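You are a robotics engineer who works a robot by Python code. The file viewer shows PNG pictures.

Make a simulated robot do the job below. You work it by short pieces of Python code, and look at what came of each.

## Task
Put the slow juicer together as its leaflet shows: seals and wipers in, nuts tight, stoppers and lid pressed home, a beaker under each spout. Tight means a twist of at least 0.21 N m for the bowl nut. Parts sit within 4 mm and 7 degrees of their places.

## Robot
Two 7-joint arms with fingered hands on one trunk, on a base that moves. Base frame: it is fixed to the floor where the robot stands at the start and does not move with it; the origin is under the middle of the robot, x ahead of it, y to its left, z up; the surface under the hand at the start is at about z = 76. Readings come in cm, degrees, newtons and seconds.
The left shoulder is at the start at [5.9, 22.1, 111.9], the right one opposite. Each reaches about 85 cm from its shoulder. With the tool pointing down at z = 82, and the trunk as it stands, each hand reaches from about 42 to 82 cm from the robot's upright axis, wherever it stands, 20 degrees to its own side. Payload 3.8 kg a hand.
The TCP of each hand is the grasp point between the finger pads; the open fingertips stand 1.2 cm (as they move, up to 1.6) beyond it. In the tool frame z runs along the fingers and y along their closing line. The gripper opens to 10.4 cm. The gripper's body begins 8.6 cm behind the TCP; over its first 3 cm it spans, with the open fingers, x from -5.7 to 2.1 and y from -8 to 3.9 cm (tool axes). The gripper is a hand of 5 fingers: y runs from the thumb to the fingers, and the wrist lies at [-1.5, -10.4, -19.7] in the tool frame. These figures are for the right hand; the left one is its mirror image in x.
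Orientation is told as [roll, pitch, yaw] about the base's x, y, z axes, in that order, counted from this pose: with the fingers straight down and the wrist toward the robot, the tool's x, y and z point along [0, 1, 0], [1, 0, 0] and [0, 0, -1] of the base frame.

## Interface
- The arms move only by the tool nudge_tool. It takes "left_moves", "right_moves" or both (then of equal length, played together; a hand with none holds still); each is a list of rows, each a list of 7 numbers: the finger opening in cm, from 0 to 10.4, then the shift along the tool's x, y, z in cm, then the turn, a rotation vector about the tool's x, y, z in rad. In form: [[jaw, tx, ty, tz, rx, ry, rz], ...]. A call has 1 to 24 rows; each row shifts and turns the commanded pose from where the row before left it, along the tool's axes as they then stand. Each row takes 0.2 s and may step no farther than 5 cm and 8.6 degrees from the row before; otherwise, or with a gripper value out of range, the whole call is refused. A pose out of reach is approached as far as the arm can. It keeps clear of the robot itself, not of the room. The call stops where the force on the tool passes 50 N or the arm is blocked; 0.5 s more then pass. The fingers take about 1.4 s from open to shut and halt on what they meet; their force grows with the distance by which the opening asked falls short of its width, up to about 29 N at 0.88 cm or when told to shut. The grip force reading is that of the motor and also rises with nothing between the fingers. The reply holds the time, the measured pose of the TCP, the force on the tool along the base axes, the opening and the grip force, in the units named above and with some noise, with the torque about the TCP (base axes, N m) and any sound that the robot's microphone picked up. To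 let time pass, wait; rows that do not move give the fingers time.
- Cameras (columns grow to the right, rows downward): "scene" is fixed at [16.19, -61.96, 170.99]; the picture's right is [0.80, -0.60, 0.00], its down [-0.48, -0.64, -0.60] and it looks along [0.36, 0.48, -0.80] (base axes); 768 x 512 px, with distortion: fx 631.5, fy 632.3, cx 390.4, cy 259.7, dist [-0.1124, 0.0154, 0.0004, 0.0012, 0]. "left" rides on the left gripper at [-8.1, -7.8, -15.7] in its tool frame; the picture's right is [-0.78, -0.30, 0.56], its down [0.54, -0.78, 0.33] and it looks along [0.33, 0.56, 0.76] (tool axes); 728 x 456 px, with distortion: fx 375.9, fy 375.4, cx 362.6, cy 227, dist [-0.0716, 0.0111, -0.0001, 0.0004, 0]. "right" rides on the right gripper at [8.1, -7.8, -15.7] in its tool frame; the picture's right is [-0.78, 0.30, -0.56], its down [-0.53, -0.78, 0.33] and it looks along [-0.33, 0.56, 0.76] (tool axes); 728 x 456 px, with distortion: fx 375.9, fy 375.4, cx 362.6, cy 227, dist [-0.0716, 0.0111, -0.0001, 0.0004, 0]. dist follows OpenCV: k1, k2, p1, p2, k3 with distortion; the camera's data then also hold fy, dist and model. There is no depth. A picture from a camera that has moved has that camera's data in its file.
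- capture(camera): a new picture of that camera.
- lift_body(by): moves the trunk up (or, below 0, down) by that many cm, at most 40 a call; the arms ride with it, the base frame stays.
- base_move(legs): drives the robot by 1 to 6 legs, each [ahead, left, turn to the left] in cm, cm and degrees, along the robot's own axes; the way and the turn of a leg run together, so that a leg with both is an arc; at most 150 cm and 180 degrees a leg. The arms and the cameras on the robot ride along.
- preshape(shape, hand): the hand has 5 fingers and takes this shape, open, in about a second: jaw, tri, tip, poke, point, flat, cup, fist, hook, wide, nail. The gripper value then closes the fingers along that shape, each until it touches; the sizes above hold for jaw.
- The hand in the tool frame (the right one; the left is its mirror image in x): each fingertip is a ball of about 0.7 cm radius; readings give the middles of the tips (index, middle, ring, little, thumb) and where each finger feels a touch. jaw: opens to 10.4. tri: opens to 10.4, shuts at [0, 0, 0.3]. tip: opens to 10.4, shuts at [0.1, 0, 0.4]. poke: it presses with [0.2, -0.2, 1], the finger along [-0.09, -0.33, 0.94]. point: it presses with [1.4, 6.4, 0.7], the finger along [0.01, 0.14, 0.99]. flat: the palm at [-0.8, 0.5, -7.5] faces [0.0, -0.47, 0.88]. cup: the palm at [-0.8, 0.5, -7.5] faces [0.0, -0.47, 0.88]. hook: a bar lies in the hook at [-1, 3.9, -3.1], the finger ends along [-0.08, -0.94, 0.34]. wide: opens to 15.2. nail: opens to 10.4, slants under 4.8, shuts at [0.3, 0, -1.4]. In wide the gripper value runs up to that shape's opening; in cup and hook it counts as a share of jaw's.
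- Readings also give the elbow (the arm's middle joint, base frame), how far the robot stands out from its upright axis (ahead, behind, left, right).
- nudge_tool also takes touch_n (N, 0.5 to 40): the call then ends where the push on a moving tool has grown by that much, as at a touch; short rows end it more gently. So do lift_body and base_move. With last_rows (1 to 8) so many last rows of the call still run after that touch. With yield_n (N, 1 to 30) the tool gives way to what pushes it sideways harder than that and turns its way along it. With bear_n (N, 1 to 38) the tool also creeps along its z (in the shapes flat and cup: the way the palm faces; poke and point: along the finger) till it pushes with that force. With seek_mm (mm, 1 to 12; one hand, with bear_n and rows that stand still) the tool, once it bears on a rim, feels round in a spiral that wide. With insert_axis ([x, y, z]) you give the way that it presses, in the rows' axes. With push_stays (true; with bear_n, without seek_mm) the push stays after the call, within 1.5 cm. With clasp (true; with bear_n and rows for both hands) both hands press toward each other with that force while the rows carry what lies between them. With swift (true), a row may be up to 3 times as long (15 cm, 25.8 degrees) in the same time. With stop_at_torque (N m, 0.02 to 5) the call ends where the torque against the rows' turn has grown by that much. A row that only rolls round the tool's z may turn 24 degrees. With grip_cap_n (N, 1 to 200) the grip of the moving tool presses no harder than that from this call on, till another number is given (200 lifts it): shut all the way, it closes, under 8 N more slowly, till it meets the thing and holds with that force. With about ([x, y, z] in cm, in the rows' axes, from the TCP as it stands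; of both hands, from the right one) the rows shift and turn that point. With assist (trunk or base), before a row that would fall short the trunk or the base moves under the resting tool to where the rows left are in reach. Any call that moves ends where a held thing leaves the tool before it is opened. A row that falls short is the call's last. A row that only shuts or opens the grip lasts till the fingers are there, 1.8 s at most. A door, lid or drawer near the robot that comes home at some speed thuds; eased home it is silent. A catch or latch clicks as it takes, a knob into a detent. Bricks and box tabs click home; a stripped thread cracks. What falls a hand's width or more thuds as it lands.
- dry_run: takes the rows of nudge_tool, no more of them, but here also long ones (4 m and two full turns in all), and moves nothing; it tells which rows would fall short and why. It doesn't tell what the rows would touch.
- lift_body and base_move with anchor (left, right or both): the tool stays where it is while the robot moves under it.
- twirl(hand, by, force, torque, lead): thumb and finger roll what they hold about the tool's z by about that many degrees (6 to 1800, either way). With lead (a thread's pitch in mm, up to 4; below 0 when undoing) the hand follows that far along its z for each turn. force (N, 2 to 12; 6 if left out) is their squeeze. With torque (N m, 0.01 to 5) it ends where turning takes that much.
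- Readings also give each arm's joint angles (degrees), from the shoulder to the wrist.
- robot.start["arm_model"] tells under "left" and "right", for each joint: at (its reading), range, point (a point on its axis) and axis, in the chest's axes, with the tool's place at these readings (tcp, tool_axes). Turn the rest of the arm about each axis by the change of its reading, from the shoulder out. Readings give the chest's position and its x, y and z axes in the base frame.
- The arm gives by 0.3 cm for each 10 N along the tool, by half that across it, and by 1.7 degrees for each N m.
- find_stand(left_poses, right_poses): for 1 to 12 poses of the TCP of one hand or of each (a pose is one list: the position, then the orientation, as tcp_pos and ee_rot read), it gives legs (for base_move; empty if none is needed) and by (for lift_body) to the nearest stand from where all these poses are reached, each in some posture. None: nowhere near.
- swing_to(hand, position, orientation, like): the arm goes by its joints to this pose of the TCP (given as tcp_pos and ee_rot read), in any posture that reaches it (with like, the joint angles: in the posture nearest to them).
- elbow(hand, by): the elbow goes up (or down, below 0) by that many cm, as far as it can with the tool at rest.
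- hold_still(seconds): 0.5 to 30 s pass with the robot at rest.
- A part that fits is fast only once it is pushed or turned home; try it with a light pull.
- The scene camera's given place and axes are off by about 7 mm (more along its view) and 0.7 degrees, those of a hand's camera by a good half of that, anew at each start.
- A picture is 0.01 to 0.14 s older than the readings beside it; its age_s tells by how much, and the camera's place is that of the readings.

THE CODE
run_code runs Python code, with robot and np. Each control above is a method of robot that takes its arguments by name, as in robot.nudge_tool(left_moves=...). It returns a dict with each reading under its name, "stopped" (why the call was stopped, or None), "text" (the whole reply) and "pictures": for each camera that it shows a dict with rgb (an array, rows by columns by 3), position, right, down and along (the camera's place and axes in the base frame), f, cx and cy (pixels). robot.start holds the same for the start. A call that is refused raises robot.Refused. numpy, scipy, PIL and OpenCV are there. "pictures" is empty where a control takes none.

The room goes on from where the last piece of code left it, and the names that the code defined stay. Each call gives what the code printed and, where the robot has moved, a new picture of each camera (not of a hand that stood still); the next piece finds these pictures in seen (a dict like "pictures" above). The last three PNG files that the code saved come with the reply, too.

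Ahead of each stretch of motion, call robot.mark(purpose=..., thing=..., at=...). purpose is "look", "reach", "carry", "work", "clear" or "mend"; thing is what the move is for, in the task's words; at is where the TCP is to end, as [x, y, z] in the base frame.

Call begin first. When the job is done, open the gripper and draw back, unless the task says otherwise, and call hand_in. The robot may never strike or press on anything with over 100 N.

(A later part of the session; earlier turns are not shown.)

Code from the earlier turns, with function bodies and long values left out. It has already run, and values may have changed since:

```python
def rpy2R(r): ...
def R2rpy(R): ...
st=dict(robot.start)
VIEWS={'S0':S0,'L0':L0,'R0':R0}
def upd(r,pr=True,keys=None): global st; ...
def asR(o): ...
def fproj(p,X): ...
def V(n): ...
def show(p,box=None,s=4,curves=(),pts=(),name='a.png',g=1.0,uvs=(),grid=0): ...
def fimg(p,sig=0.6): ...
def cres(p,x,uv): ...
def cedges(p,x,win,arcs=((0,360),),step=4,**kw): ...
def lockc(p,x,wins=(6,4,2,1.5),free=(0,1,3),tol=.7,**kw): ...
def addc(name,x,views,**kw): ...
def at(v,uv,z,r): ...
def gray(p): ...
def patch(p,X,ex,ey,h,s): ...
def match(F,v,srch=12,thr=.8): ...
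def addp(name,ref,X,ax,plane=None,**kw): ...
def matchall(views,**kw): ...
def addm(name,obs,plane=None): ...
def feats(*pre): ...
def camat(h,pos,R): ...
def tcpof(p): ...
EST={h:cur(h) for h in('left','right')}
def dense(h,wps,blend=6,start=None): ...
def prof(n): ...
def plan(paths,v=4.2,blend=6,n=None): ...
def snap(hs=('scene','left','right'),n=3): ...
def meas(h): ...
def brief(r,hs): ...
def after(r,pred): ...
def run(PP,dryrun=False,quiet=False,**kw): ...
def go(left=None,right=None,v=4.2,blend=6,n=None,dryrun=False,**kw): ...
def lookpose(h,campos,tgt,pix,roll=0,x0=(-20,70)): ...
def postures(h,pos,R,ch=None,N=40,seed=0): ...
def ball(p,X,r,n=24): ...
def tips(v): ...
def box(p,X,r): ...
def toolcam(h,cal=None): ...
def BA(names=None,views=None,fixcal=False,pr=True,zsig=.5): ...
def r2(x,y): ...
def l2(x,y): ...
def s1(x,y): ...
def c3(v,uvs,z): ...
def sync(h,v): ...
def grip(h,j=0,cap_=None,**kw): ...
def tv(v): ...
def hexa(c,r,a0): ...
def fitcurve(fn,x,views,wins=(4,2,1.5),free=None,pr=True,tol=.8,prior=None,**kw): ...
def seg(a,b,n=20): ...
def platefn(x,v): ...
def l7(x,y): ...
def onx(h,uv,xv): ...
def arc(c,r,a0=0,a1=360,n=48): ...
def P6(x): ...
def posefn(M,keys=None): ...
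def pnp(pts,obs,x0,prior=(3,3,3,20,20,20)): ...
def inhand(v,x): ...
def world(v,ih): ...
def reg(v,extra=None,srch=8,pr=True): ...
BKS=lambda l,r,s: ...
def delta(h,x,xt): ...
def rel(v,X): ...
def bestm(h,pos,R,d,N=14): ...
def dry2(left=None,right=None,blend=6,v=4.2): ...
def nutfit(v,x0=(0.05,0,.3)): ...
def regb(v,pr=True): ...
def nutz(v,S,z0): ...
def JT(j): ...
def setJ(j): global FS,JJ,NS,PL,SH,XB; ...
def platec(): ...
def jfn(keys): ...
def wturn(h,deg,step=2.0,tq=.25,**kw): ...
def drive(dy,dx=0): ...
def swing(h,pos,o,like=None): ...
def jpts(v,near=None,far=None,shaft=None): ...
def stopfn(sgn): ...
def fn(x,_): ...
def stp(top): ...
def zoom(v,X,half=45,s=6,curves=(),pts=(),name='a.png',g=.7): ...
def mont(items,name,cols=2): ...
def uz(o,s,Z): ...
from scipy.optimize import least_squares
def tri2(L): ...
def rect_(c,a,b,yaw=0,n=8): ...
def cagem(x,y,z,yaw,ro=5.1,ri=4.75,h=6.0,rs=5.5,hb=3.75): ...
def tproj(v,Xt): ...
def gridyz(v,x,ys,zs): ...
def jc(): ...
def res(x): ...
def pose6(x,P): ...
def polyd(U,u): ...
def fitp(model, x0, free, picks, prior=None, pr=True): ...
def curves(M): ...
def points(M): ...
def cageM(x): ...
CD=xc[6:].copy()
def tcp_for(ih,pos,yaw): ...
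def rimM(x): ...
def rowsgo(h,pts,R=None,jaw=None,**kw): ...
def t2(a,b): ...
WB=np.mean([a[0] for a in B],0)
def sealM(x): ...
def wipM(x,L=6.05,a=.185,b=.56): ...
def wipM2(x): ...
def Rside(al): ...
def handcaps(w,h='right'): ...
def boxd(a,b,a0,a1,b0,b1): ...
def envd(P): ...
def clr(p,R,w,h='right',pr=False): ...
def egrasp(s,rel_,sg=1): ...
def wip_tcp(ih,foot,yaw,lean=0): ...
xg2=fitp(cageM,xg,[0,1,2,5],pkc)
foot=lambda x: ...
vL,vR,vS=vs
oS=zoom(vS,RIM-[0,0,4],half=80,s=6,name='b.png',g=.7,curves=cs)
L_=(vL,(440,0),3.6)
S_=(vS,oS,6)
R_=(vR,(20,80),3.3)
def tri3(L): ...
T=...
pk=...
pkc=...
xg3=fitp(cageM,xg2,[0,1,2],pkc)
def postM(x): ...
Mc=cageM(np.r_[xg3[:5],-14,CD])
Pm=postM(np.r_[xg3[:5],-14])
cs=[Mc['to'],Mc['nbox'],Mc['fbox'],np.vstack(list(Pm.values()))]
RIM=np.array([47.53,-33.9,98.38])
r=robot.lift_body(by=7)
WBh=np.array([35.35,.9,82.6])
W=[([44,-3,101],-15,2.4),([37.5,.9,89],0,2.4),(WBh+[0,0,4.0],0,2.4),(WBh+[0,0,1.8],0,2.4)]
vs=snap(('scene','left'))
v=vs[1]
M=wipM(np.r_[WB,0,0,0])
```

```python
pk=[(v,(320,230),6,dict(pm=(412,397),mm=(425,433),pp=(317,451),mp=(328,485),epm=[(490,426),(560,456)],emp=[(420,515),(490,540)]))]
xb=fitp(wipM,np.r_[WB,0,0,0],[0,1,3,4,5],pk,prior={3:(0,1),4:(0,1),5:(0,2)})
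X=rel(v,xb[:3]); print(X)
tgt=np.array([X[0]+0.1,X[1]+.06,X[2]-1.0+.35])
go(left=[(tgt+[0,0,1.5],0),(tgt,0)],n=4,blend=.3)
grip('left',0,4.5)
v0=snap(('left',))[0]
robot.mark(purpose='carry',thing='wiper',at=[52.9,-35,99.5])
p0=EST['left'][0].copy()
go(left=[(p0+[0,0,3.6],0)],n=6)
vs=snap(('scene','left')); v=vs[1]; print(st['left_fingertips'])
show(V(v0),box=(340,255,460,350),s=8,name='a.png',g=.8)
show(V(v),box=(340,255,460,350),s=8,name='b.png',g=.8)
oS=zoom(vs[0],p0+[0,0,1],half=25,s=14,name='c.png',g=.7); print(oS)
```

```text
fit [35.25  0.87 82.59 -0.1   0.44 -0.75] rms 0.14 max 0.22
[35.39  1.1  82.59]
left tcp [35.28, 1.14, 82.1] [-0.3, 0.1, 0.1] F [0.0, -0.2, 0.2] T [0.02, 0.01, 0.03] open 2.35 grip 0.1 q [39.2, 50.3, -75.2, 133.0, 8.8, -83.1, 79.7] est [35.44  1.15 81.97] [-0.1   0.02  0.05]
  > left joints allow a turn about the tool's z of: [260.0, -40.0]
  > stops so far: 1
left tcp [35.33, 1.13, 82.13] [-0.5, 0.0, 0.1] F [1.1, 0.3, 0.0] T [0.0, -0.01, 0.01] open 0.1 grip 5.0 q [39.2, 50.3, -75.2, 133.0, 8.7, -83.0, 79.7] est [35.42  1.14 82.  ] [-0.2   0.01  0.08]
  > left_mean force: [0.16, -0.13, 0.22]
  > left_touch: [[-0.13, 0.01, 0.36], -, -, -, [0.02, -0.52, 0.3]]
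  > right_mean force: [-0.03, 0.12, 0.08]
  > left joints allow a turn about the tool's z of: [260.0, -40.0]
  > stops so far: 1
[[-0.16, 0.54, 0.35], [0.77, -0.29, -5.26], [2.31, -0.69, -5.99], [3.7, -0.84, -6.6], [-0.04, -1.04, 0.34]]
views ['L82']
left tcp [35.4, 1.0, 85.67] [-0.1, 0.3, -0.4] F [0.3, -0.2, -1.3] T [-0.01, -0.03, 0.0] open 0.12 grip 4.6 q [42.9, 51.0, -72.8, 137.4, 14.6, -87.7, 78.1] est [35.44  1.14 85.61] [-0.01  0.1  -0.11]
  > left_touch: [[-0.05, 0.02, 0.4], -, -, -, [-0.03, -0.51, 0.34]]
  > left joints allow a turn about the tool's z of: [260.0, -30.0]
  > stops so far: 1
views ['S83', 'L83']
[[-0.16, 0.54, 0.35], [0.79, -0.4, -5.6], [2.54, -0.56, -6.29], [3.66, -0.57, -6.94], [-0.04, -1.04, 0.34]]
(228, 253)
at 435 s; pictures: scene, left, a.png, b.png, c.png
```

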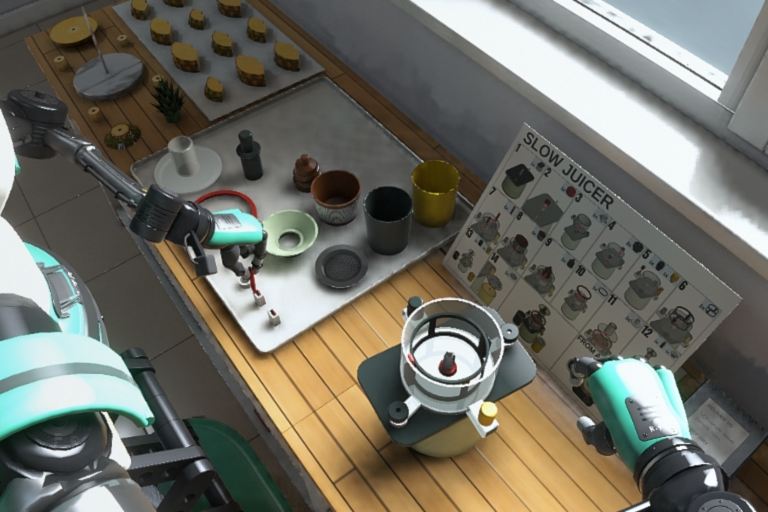

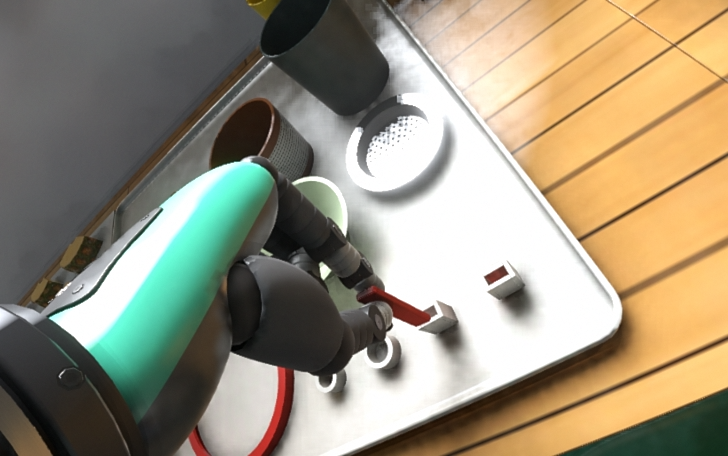

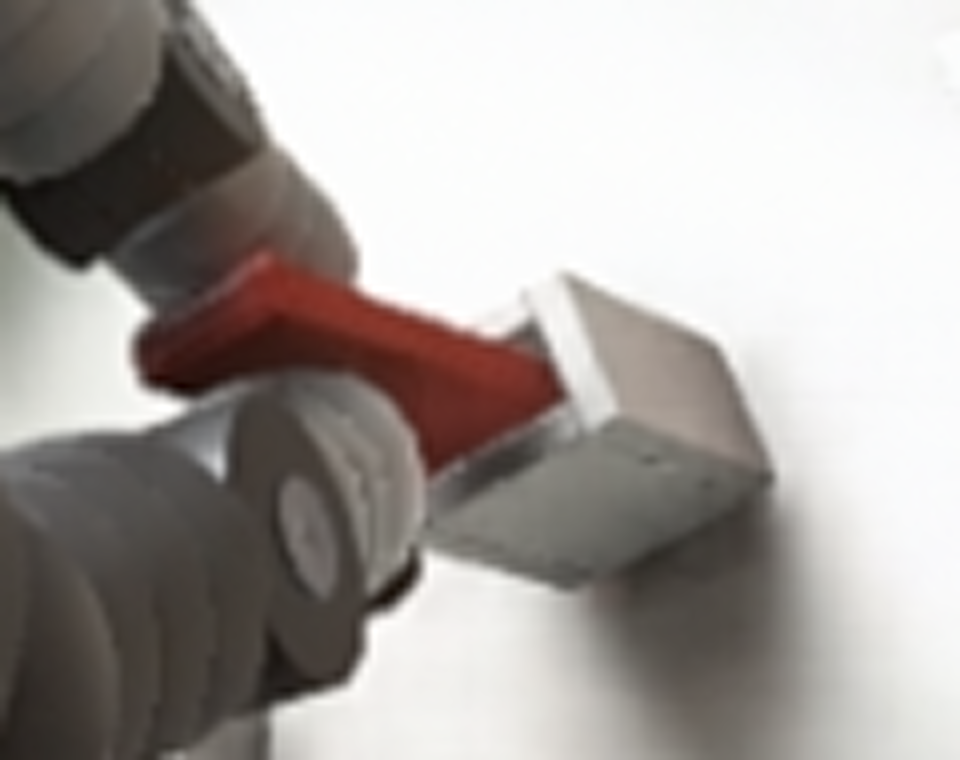

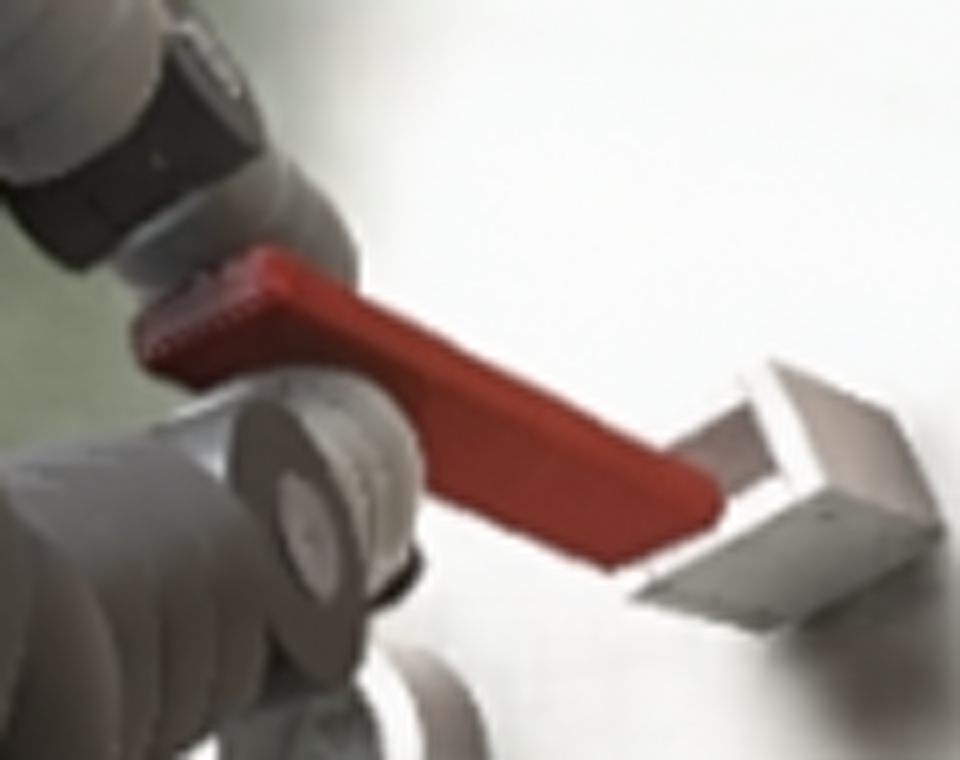

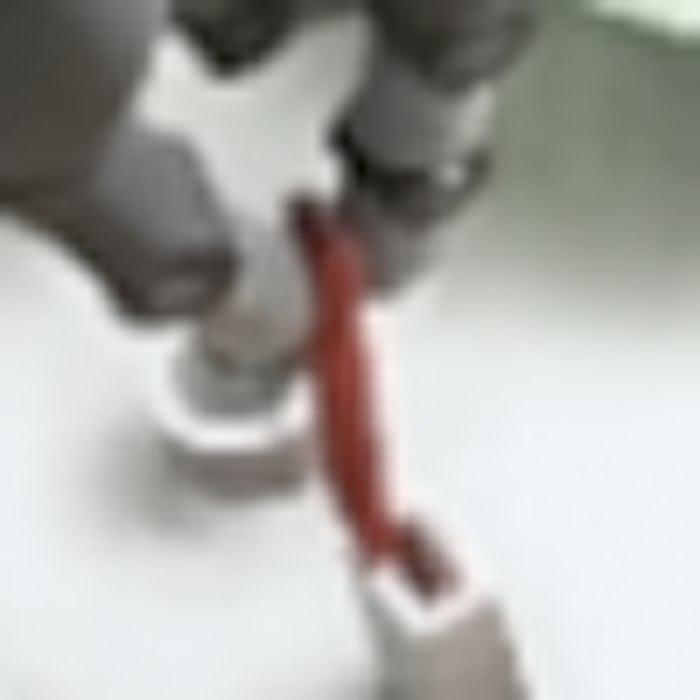

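```python
pk=[(v,(340,255),8,dict(pm=(268,242),mm=(288,296),pp=(130,326),mp=(146,372),epm=[(370,298),(500,365),(660,446)],emp=[(440,503),(540,545)],bpm=(708,468),bmm=(727,513),bmp=(610,576))),
    (vs[0],oS,14,dict(epm=[(362,270),(377,400),(390,520)],emp=[(313,400),(330,490)],pp=(303,192)))]
tp,tR=tcpof(VIEWS[v])
xb2=fitp(wipM2,np.r_[tp+[-.1,0,.65],0,5,0,6.25,.185,.56],[0,1,2,3,4,5],pk[:1],prior={2:(tp[2]+.62,.1)})
IHb=inhand(v,xb2[:6]); print(IHb, foot(xb2))
e_=np.array([np.cos(np.radians(xg3[5])),np.sin(np.radians(xg3[5])),0]); SF=xg3[:3]+5.6*e_+[0,0,3.82]; print(SF)
pH,RH=wip_tcp(IHb,SF+[0,0,4.6],xg3[5],0); pI,RI=wip_tcp(IHb,SF+[0,0,-.7],xg3[5],0); print(pH,R2rpy(RH),pI)
p0=EST['left'][0].copy()
W=[(p0+[2,-.5,4],0),([43,-6,98],-4),(pH+[-2,10,3],RH),(pH+[0,0,2],RH),(pH,RH)]
dry2(left=W+[(pI,RI)],blend=3)
print([ (round(a[0],1),a[1].round(0)) for a in postures('left',pI,RI)[:3]])
```

```text
fit [35.49  1.15 86.06  0.57  4.49 -0.86  6.25  0.18  0.56] rms 0.29 max 0.55
(array([-0.12, -0.07, -0.47]), array([[-0.01,  1.  , -0.01],
       [ 1.  ,  0.01,  0.07],
       [ 0.07, -0.01, -1.  ]])) [35.    1.22 79.83]
[ 52.91 -34.98  94.62]
[ 53.03 -34.89 105.01] [ -0.6   -4.22 -13.34] [ 53.03 -34.89  99.71]
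16 ['every row is in reach']
[]
at 435 s; pictures: scene
```

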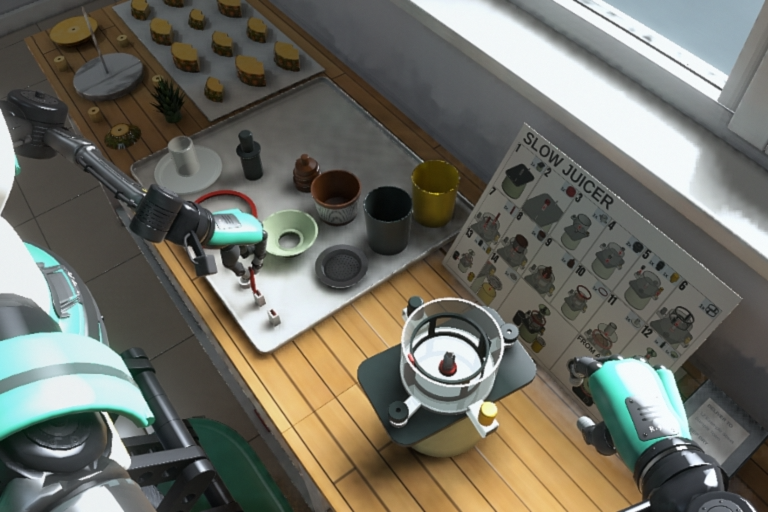

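```python
go(left=W,blend=3,v=3.8)
vs=snap(n=4); reg(vs[1]); reg(vs[2]); vS,vL,vR=vs
xx=np.r_[world(vL,IHb),xb2[6:]]; print(xx,foot(xx),st['chest position'])
Mc=cageM(xg3); Mw=wipM2(xx); cs=[Mw['bot'],Mw['top'],Mw['epp'],Mw['emm'],Mw['emp'],Mw['epm'],Mc['fbox'],Mc['to']]
Pq=SF+[0,0,5]
oL=zoom(vL,Pq,half=60,s=8,name='a.png',g=.7,curves=cs); oR=zoom(vR,Pq,half=60,s=8,name='b.png',g=.7,curves=cs); oS=zoom(vS,Pq,half=35,s=12,name='c.png',g=.7,curves=cs); print(oL,oR,oS)
```

```text
left tcp [52.99, -34.7, 105.07] [-0.7, -4.3, -13.5] F [0.0, -0.6, 0.2] T [0.0, 0.0, -0.02] open 0.12 grip 4.2 q [98.7, -21.4, -87.0, 51.9, 55.3, -73.0, 64.6] est [ 53.02 -34.81 104.99] [ -0.6   -4.24 -13.37]
  > left_touch: [[-0.12, 0.04, 0.39], -, -, -, [-0.01, -0.45, 0.26]]
  > left joints allow a turn about the tool's z of: [70.0, 0.0]
  > stops so far: 1
views ['S84', 'L84', 'R84']
L84 n 29 med 0.07 [ 0.03 -0.07 -0.07  0.04  0.05  0.01]
R84 n 33 med 0.14 [-0.01 -0.09  0.01  0.01  0.02  0.04]
[ 52.85 -34.84 105.39   0.01  -0.07 -14.07   6.25   0.18   0.56] [ 52.86 -34.84  99.14] [-0.42, -8.4, 120.35]
(359, 256) (200, 153) (454, 284)
at 439 s; pictures: scene, left, a.png, b.png, c.png
```

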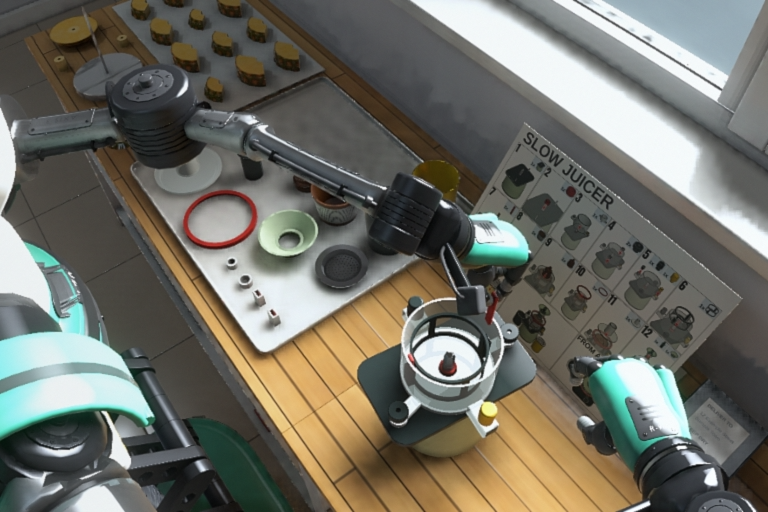

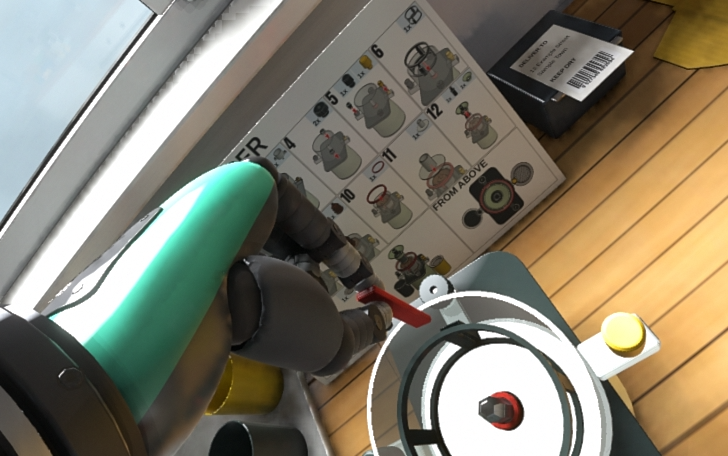

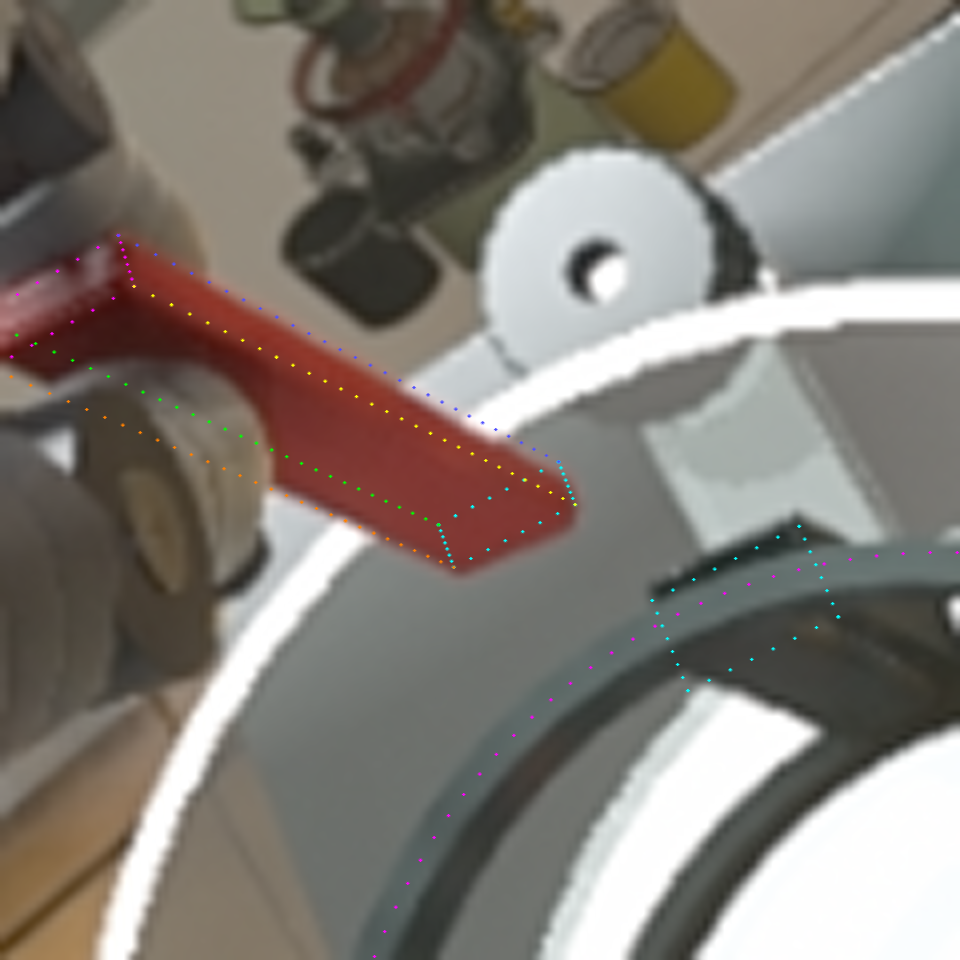

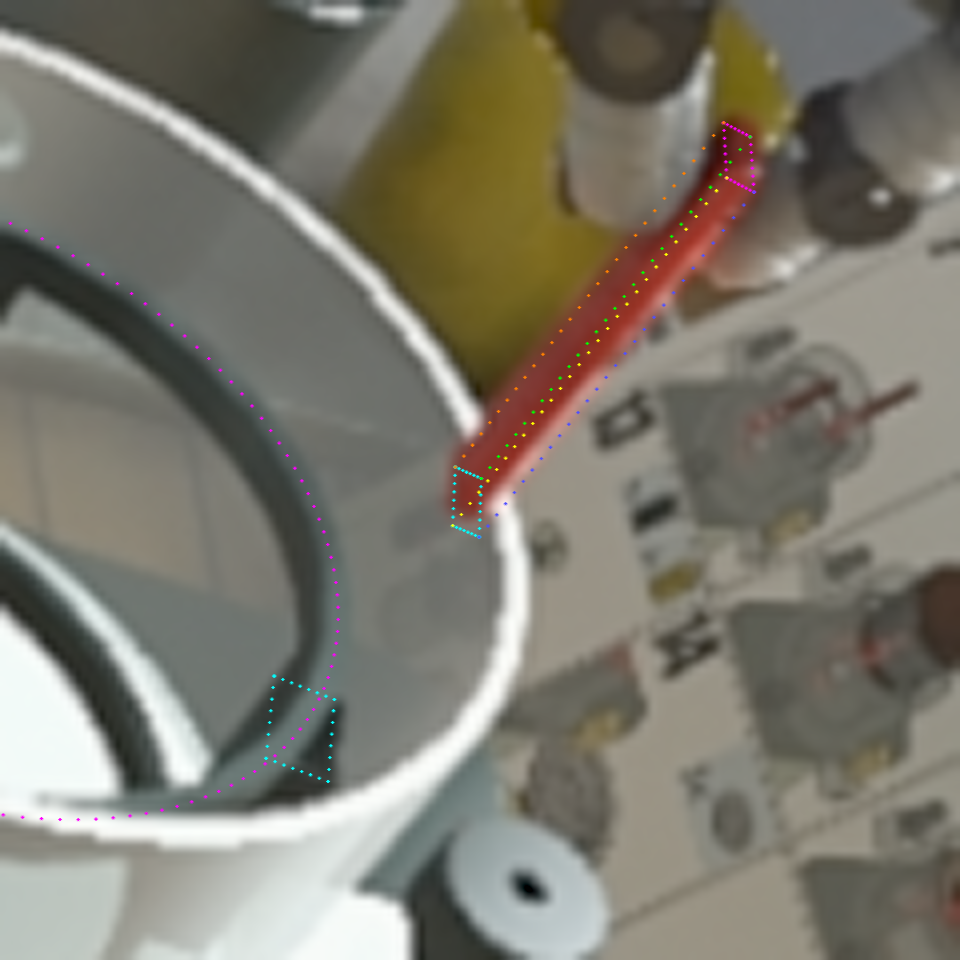

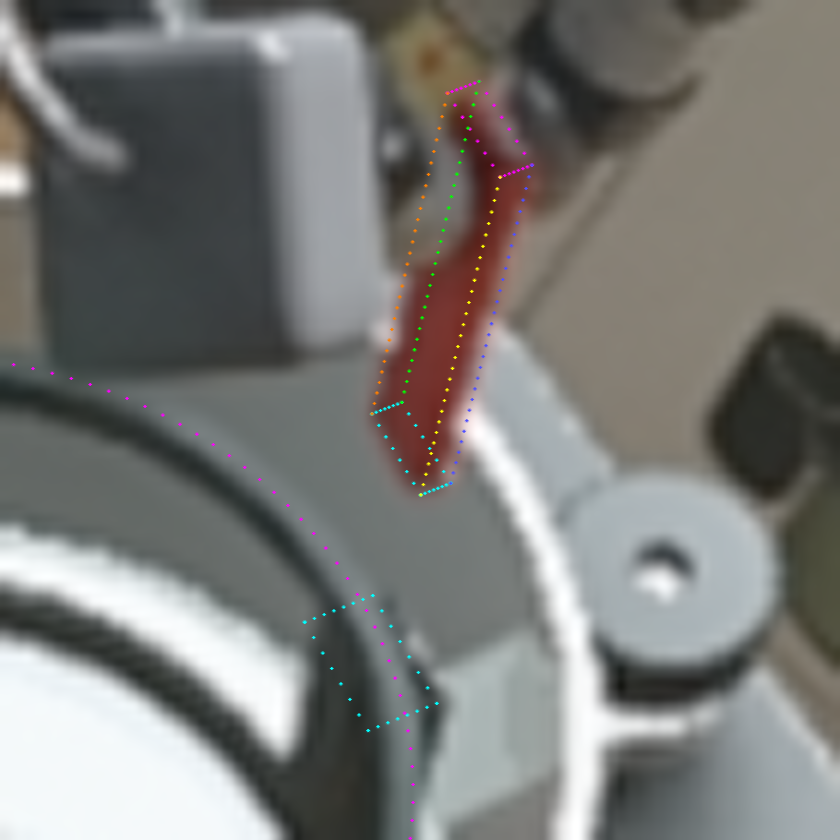

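```python
pk=[(vL,oL,8,dict(pm=(118,232),epm=[(210,281),(350,358),(470,424),(530,460)],emp=[(280,493),(370,535),(430,564)],bpm=(566,478),bmm=(581,517),bmp=(457,579))),
    (vR,oR,8,dict(emp=[(610,262),(540,345),(480,422)],epm=[(700,270),(620,365),(540,455)],bmp=(448,455),bmm=(446,515),pp=(752,130))),
    (vS,oS,12,dict(epm=[(527,220),(495,340),(465,440)],emp=[(400,310),(380,390)],bmp=(371,415),bmm=(420,500),bpm=(452,488)))]
xb3=fitp(wipM2,xx,[0,1,2,3,4,5],pk); print(foot(xb3))
def fb(x):
    M=cageM(x); M['fol']=pose6(x,[6.04,.77,3.82]); return M
pkc=[(vL,oL,8,dict(fol=(650,592),forr=(801,514),to=[(360,940),(420,815),(520,700),(600,635),(880,542),(950,540)])),
     (vR,oR,8,dict(fol=(343,701),to=[(20,222),(150,302),(260,410),(330,530),(343,620)])),(vS,oS,12,dict(fol=(390,596),forr=(448,705)))]
xg4=fitp(fb,xg3,[0,1,2,5],pkc)
SF=pose6(xg4,[5.6,0,3.82]); print(SF, 'foot-slot',foot(xb3)-SF)
```

```text
fit [ 52.83 -34.89 105.48   0.08   1.08 -14.48   6.25   0.18   0.56] rms 0.47 max 0.99
[ 52.72 -34.85  99.24]
fit [ 47.65 -33.54  90.76   0.     0.   -15.43   5.17   4.83   5.64   0.68   5.16   6.04   0.77   3.82] rms 0.45 max 1.21
[ 53.05 -35.03  94.58] foot-slot [-0.34  0.18  4.66]
at 439 s; pictures: none, as the robot has not moved
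```

```python
IHb=inhand(vL,xb3[:6])
p0,R0=EST['left']; p0=p0.copy(); R0=R0.copy()
d=np.array([.33,-.18,0])
r=rowsgo('left',[p0+d*.7+[0,0,-.1],p0+d+[0,0,-.4]]+[p0+d+[0,0,-z] for z in (.85,1.35,1.85,2.35,2.85,3.35,3.8,4.1,4.25)],touch_n=2)
vs=snap(n=4); reg(vs[1]); reg(vs[2]); vS,vL,vR=vs
xx=np.r_[world(vL,IHb),xb2[6:]]; print(xx,foot(xx)-SF)
Mc=cageM(xg4); Mw=wipM2(xx); cs=[Mw['bot'],Mw['top'],Mw['epp'],Mw['emm'],Mw['emp'],Mw['epm'],Mc['fbox'],Mc['to']]
Pq=SF+[0,0,3]
oL=zoom(vL,Pq,half=55,s=8,name='a.png',g=.7,curves=cs); oR=zoom(vR,Pq,half=45,s=10,name='b.png',g=.7,curves=cs); oS=zoom(vS,Pq,half=30,s=13,name='c.png',g=.7,curves=cs); print(oL,oR,oS)
```

```text
left tcp [53.32, -35.05, 100.61] [-0.7, -4.3, -13.5] F [-0.1, -0.3, 0.5] T [0.01, 0.0, -0.01] open 0.22 grip 4.4 q [94.0, -22.7, -89.6, 49.6, 52.1, -69.6, 65.8] est [ 53.35 -35.   100.72] [ -0.61  -4.28 -13.38]
  > left_touch: [[-0.11, -0.08, 0.4], -, -, -, [-0.17, -0.59, 0.3]]
  > left joints allow a turn about the tool's z of: [70.0, 0.0]
  > stops so far: 1
views ['S85', 'L85', 'R85']
L85 n 28 med 0.09 [ 0.18 -0.    0.03 -0.03  0.13  0.1 ]
R85 n 29 med 0.15 [-0.01 -0.09 -0.    0.02  0.02  0.04]
[ 53.18 -35.28 101.14   0.07   1.08 -14.5    6.25   0.18   0.56] [ 0.02 -0.21  0.31]
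(343, 258) (207, 181) (458, 297)
at 441 s; pictures: scene, left, a.png, b.png, c.png
```

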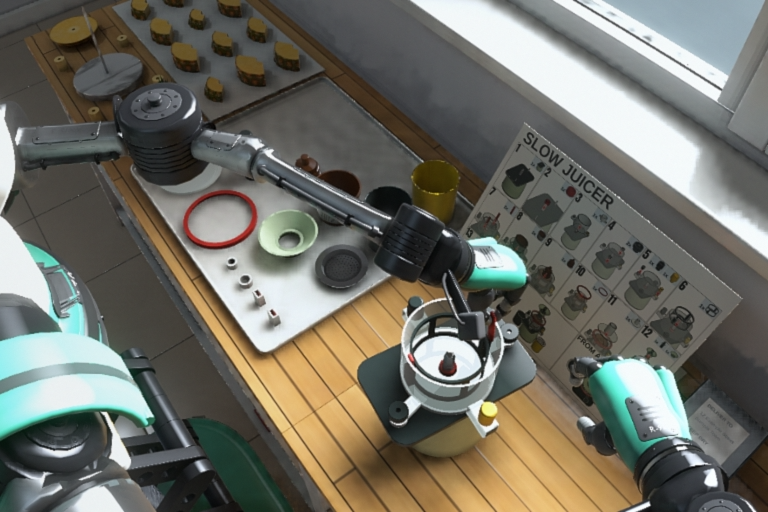

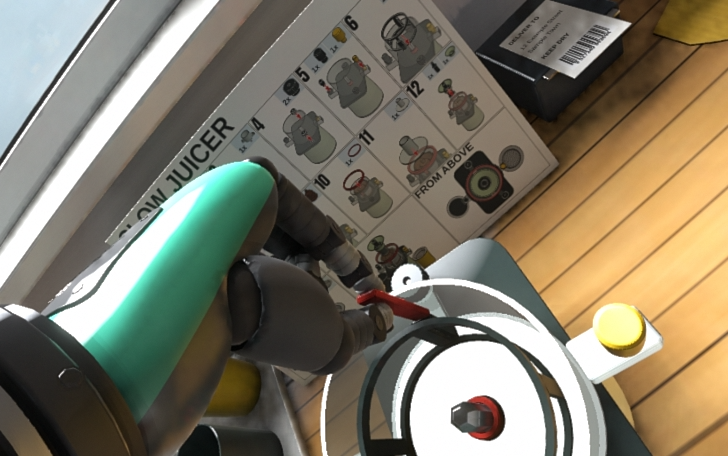

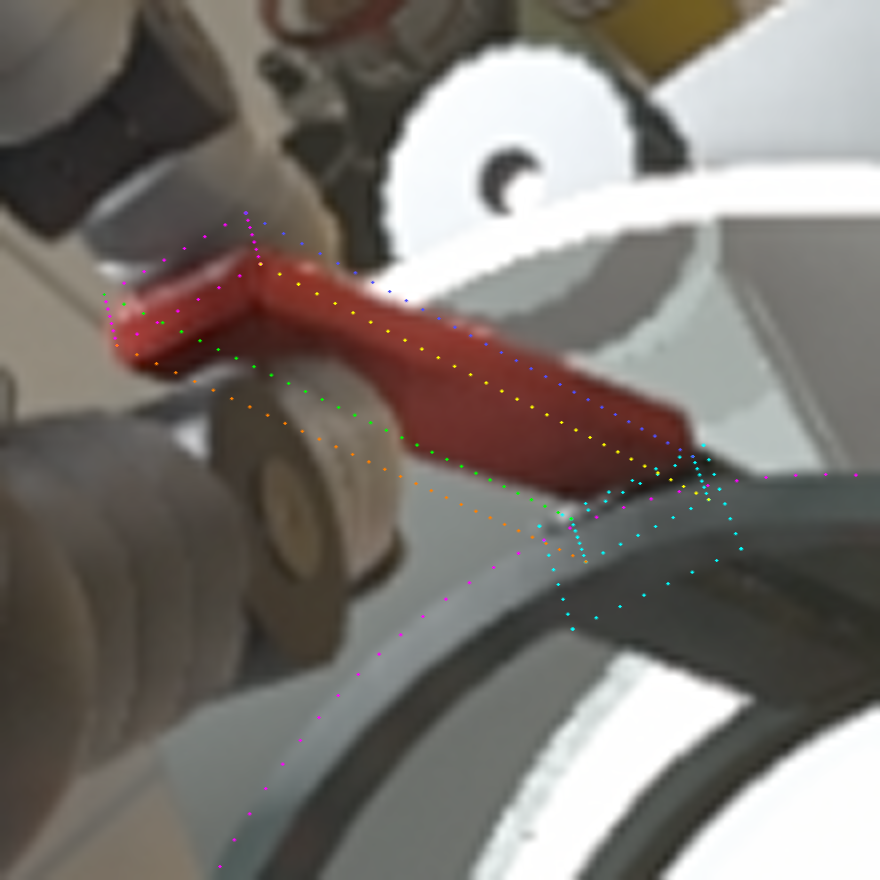

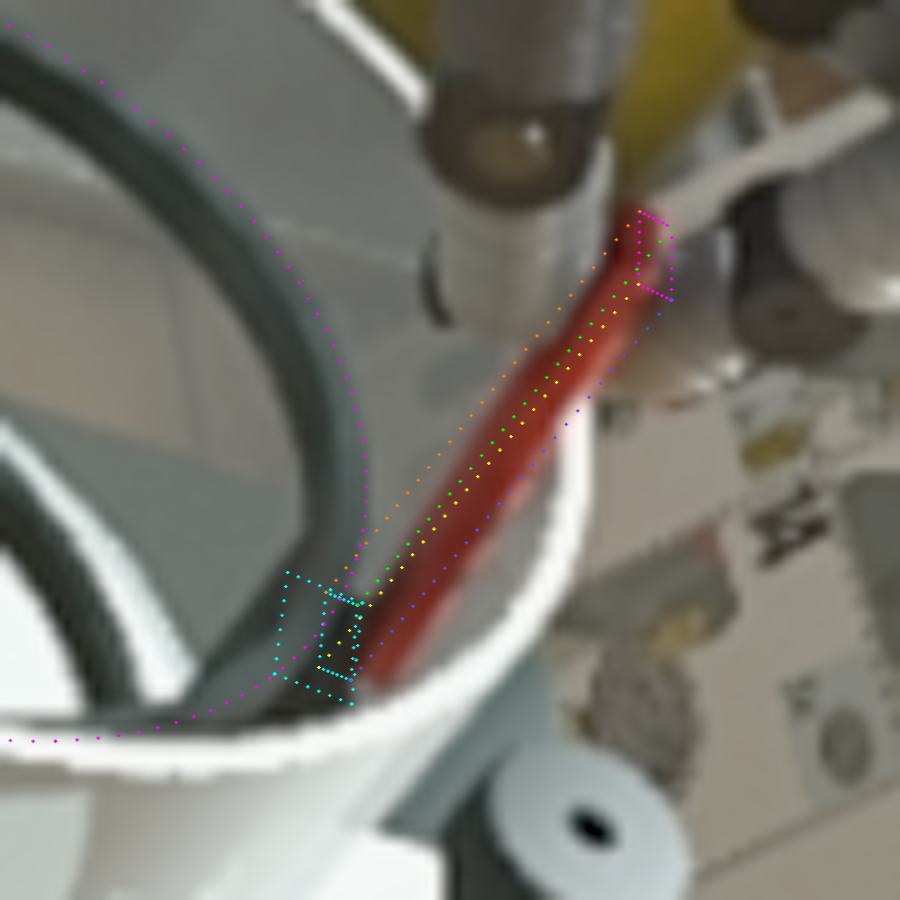

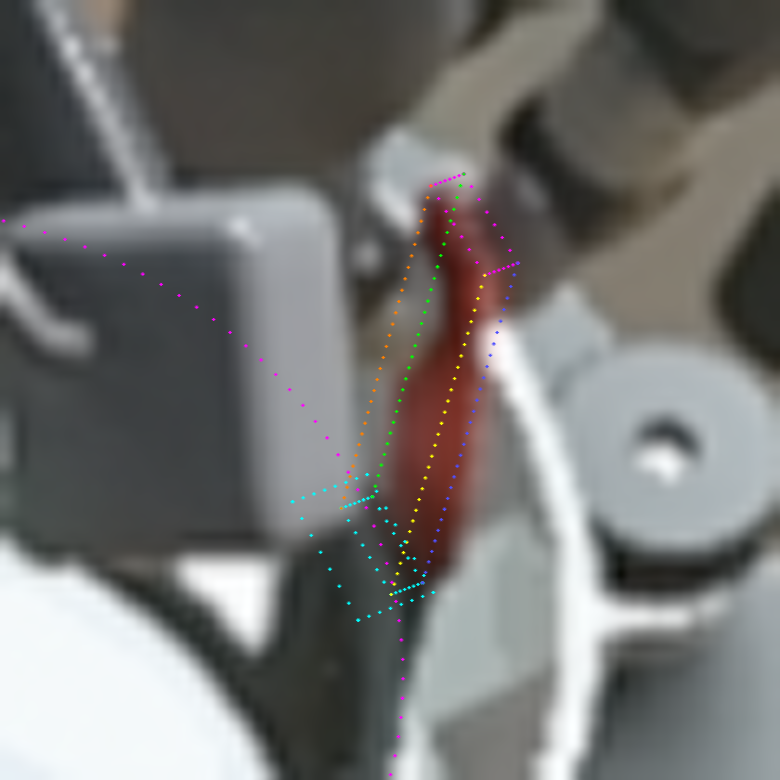

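```python
print(st['left_fingertips'])
pk=[(vL,oL,8,dict(pm=(255,246),mm=(266,295),pp=(110,318),mp=(122,362),epm=[(380,290),(480,330),(600,378)],emp=[(420,453),(480,472),(540,492)],bpm=(683,408),bmm=(694,445),bmp=(573,500))),
    (vR,oR,10,dict(emp=[(520,375),(440,485),(380,575)],epm=[(600,380),(520,490),(440,615)],bpm=(392,688),pp=(660,218))),
    (vS,oS,13,dict(epm=[(495,290),(478,420),(455,540)],emp=[(405,390),(395,460)],bpm=(445,582)))]
xb4=fitp(wipM2,xx,[0,1,2,3,4,5],pk); print(foot(xb4))
pkc=[(vL,oL,8,dict(fol=(538,527),forr=(706,452),to=[(215,868),(290,740),(400,630),(500,558),(780,476),(860,474)])),
     (vR,oR,10,dict(to=[(20,50),(150,135),(260,255),(340,400),(362,500)]))]
xg5=fitp(fb,xg4,[0,1,2,5],pkc,prior={5:(-15.4,.5),2:(90.78,.05)})
SF=pose6(xg5,[5.6,0,3.82]); print(SF, 'foot-slot',foot(xb4)-SF)
Mc=cageM(xg5); Mw=wipM2(xb4); cs=[Mw['bot'],Mw['top'],Mw['epp'],Mw['emm'],Mw['emp'],Mw['epm'],Mc['fbox'],Mc['to']]
zoom(vL,Pq,half=55,s=8,name='a.png',g=.7,curves=cs); zoom(vR,Pq,half=45,s=10,name='b.png',g=.7,curves=cs)
```

```text
[[-0.2, 0.38, 0.37], [0.79, -0.4, -5.6], [2.55, -0.47, -6.34], [3.66, -0.57, -6.94], [-0.02, -1.21, 0.27]]
fit [ 52.97 -35.26 101.2   -0.11  -4.73 -19.35   6.25   0.18   0.56] rms 0.46 max 1.13
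[ 53.45 -35.44  94.97]
fit [ 47.83 -33.43  90.45   0.     0.   -15.66   5.17   4.83   5.64   0.68   5.16   6.04   0.77   3.82] rms 0.67 max 1.97
[ 53.22 -34.94  94.27] foot-slot [ 0.22 -0.5   0.7 ]
at 441 s; pictures: a.png, b.png
```

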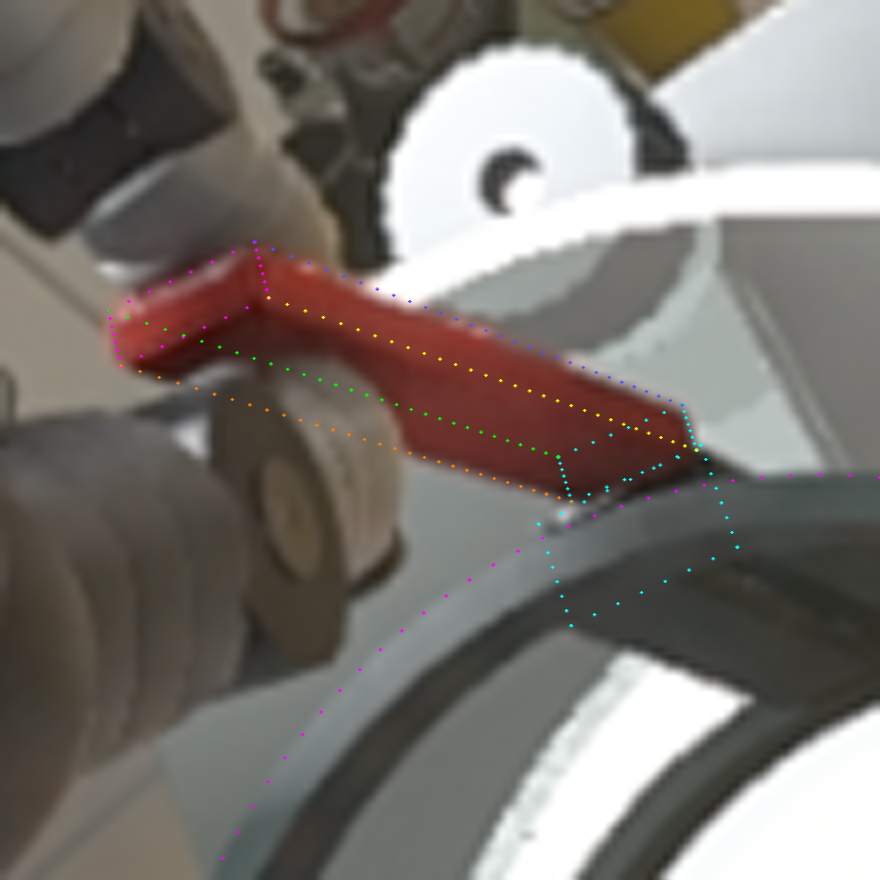

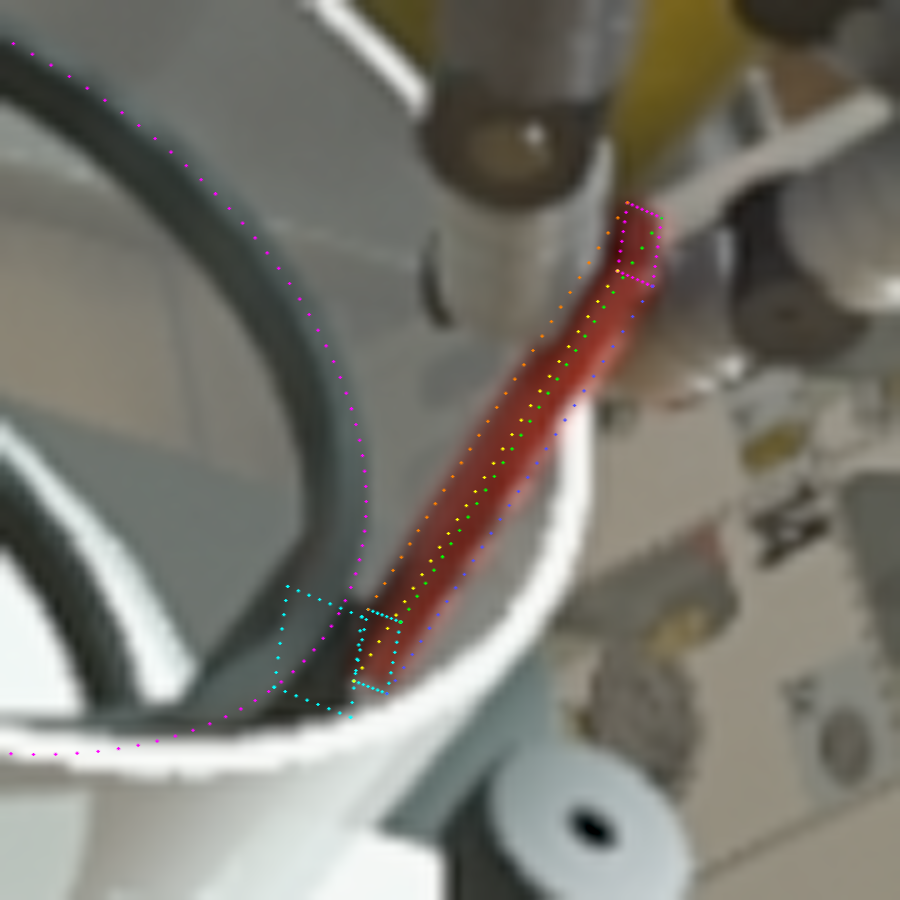

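```python
SF=pose6(xg4,[5.6,0,3.82]); Mc=cageM(xg4)
IHb=inhand(vL,xb4[:6])
p0,R0=EST['left']; p0=p0.copy(); R0=R0.copy()
d=SF-foot(xb4); d[2]=-.1; print(d)
r=rowsgo('left',[p0+d*.5,p0+d,p0+d])
vs=snap(n=4); reg(vs[1]); reg(vs[2]); vS,vL,vR=vs
xx=np.r_[world(vL,IHb),xb2[6:]]; print(xx,foot(xx)-SF,st['left_fingertips'])
Mw=wipM2(xx); cs=[Mw['bot'],Mw['top'],Mw['epp'],Mw['emm'],Mw['emp'],Mw['epm'],Mc['fbox'],Mc['to']]
oL=zoom(vL,Pq,half=55,s=8,name='a.png',g=.7,curves=cs); oR=zoom(vR,Pq,half=45,s=10,name='b.png',g=.7,curves=cs); oS=zoom(vS,Pq,half=30,s=13,name='c.png',g=.7,curves=cs); print(oL,oR,oS)
```

```text
[-0.4   0.41 -0.1 ]
left tcp [53.02, -34.62, 100.7] [-0.7, -4.3, -13.4] F [0.0, 0.5, 0.1] T [-0.02, 0.0, -0.03] open 0.27 grip 3.8 q [94.0, -21.0, -89.7, 52.7, 51.7, -70.4, 67.1] est [ 52.97 -34.6  100.62] [ -0.62  -4.3  -13.38]
  > left_touch: [[-0.1, 0.01, 0.42], -, -, -, [-0.13, -0.59, 0.31]]
  > left joints allow a turn about the tool's z of: [70.0, 0.0]
  > stops so far: 1
views ['S86', 'L86', 'R86']
L86 n 29 med 0.07 [ 0.06 -0.04 -0.    0.    0.1   0.02]
R86 n 31 med 0.16 [-0.   -0.08 -0.02  0.02  0.02  0.04]
[ 52.61 -34.8  101.17  -0.13  -4.73 -19.33   6.25   0.18   0.56] [0.04 0.05 0.37] [[-0.2, 0.48, 0.35], [0.79, -0.4, -5.6], [2.55, -0.47, -6.34], [3.66, -0.57, -6.94], [0.07, -1.09, 0.39]]
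(345, 248) (207, 181) (458, 297)
at 442 s; pictures: scene, left, a.png, b.png, c.png
```

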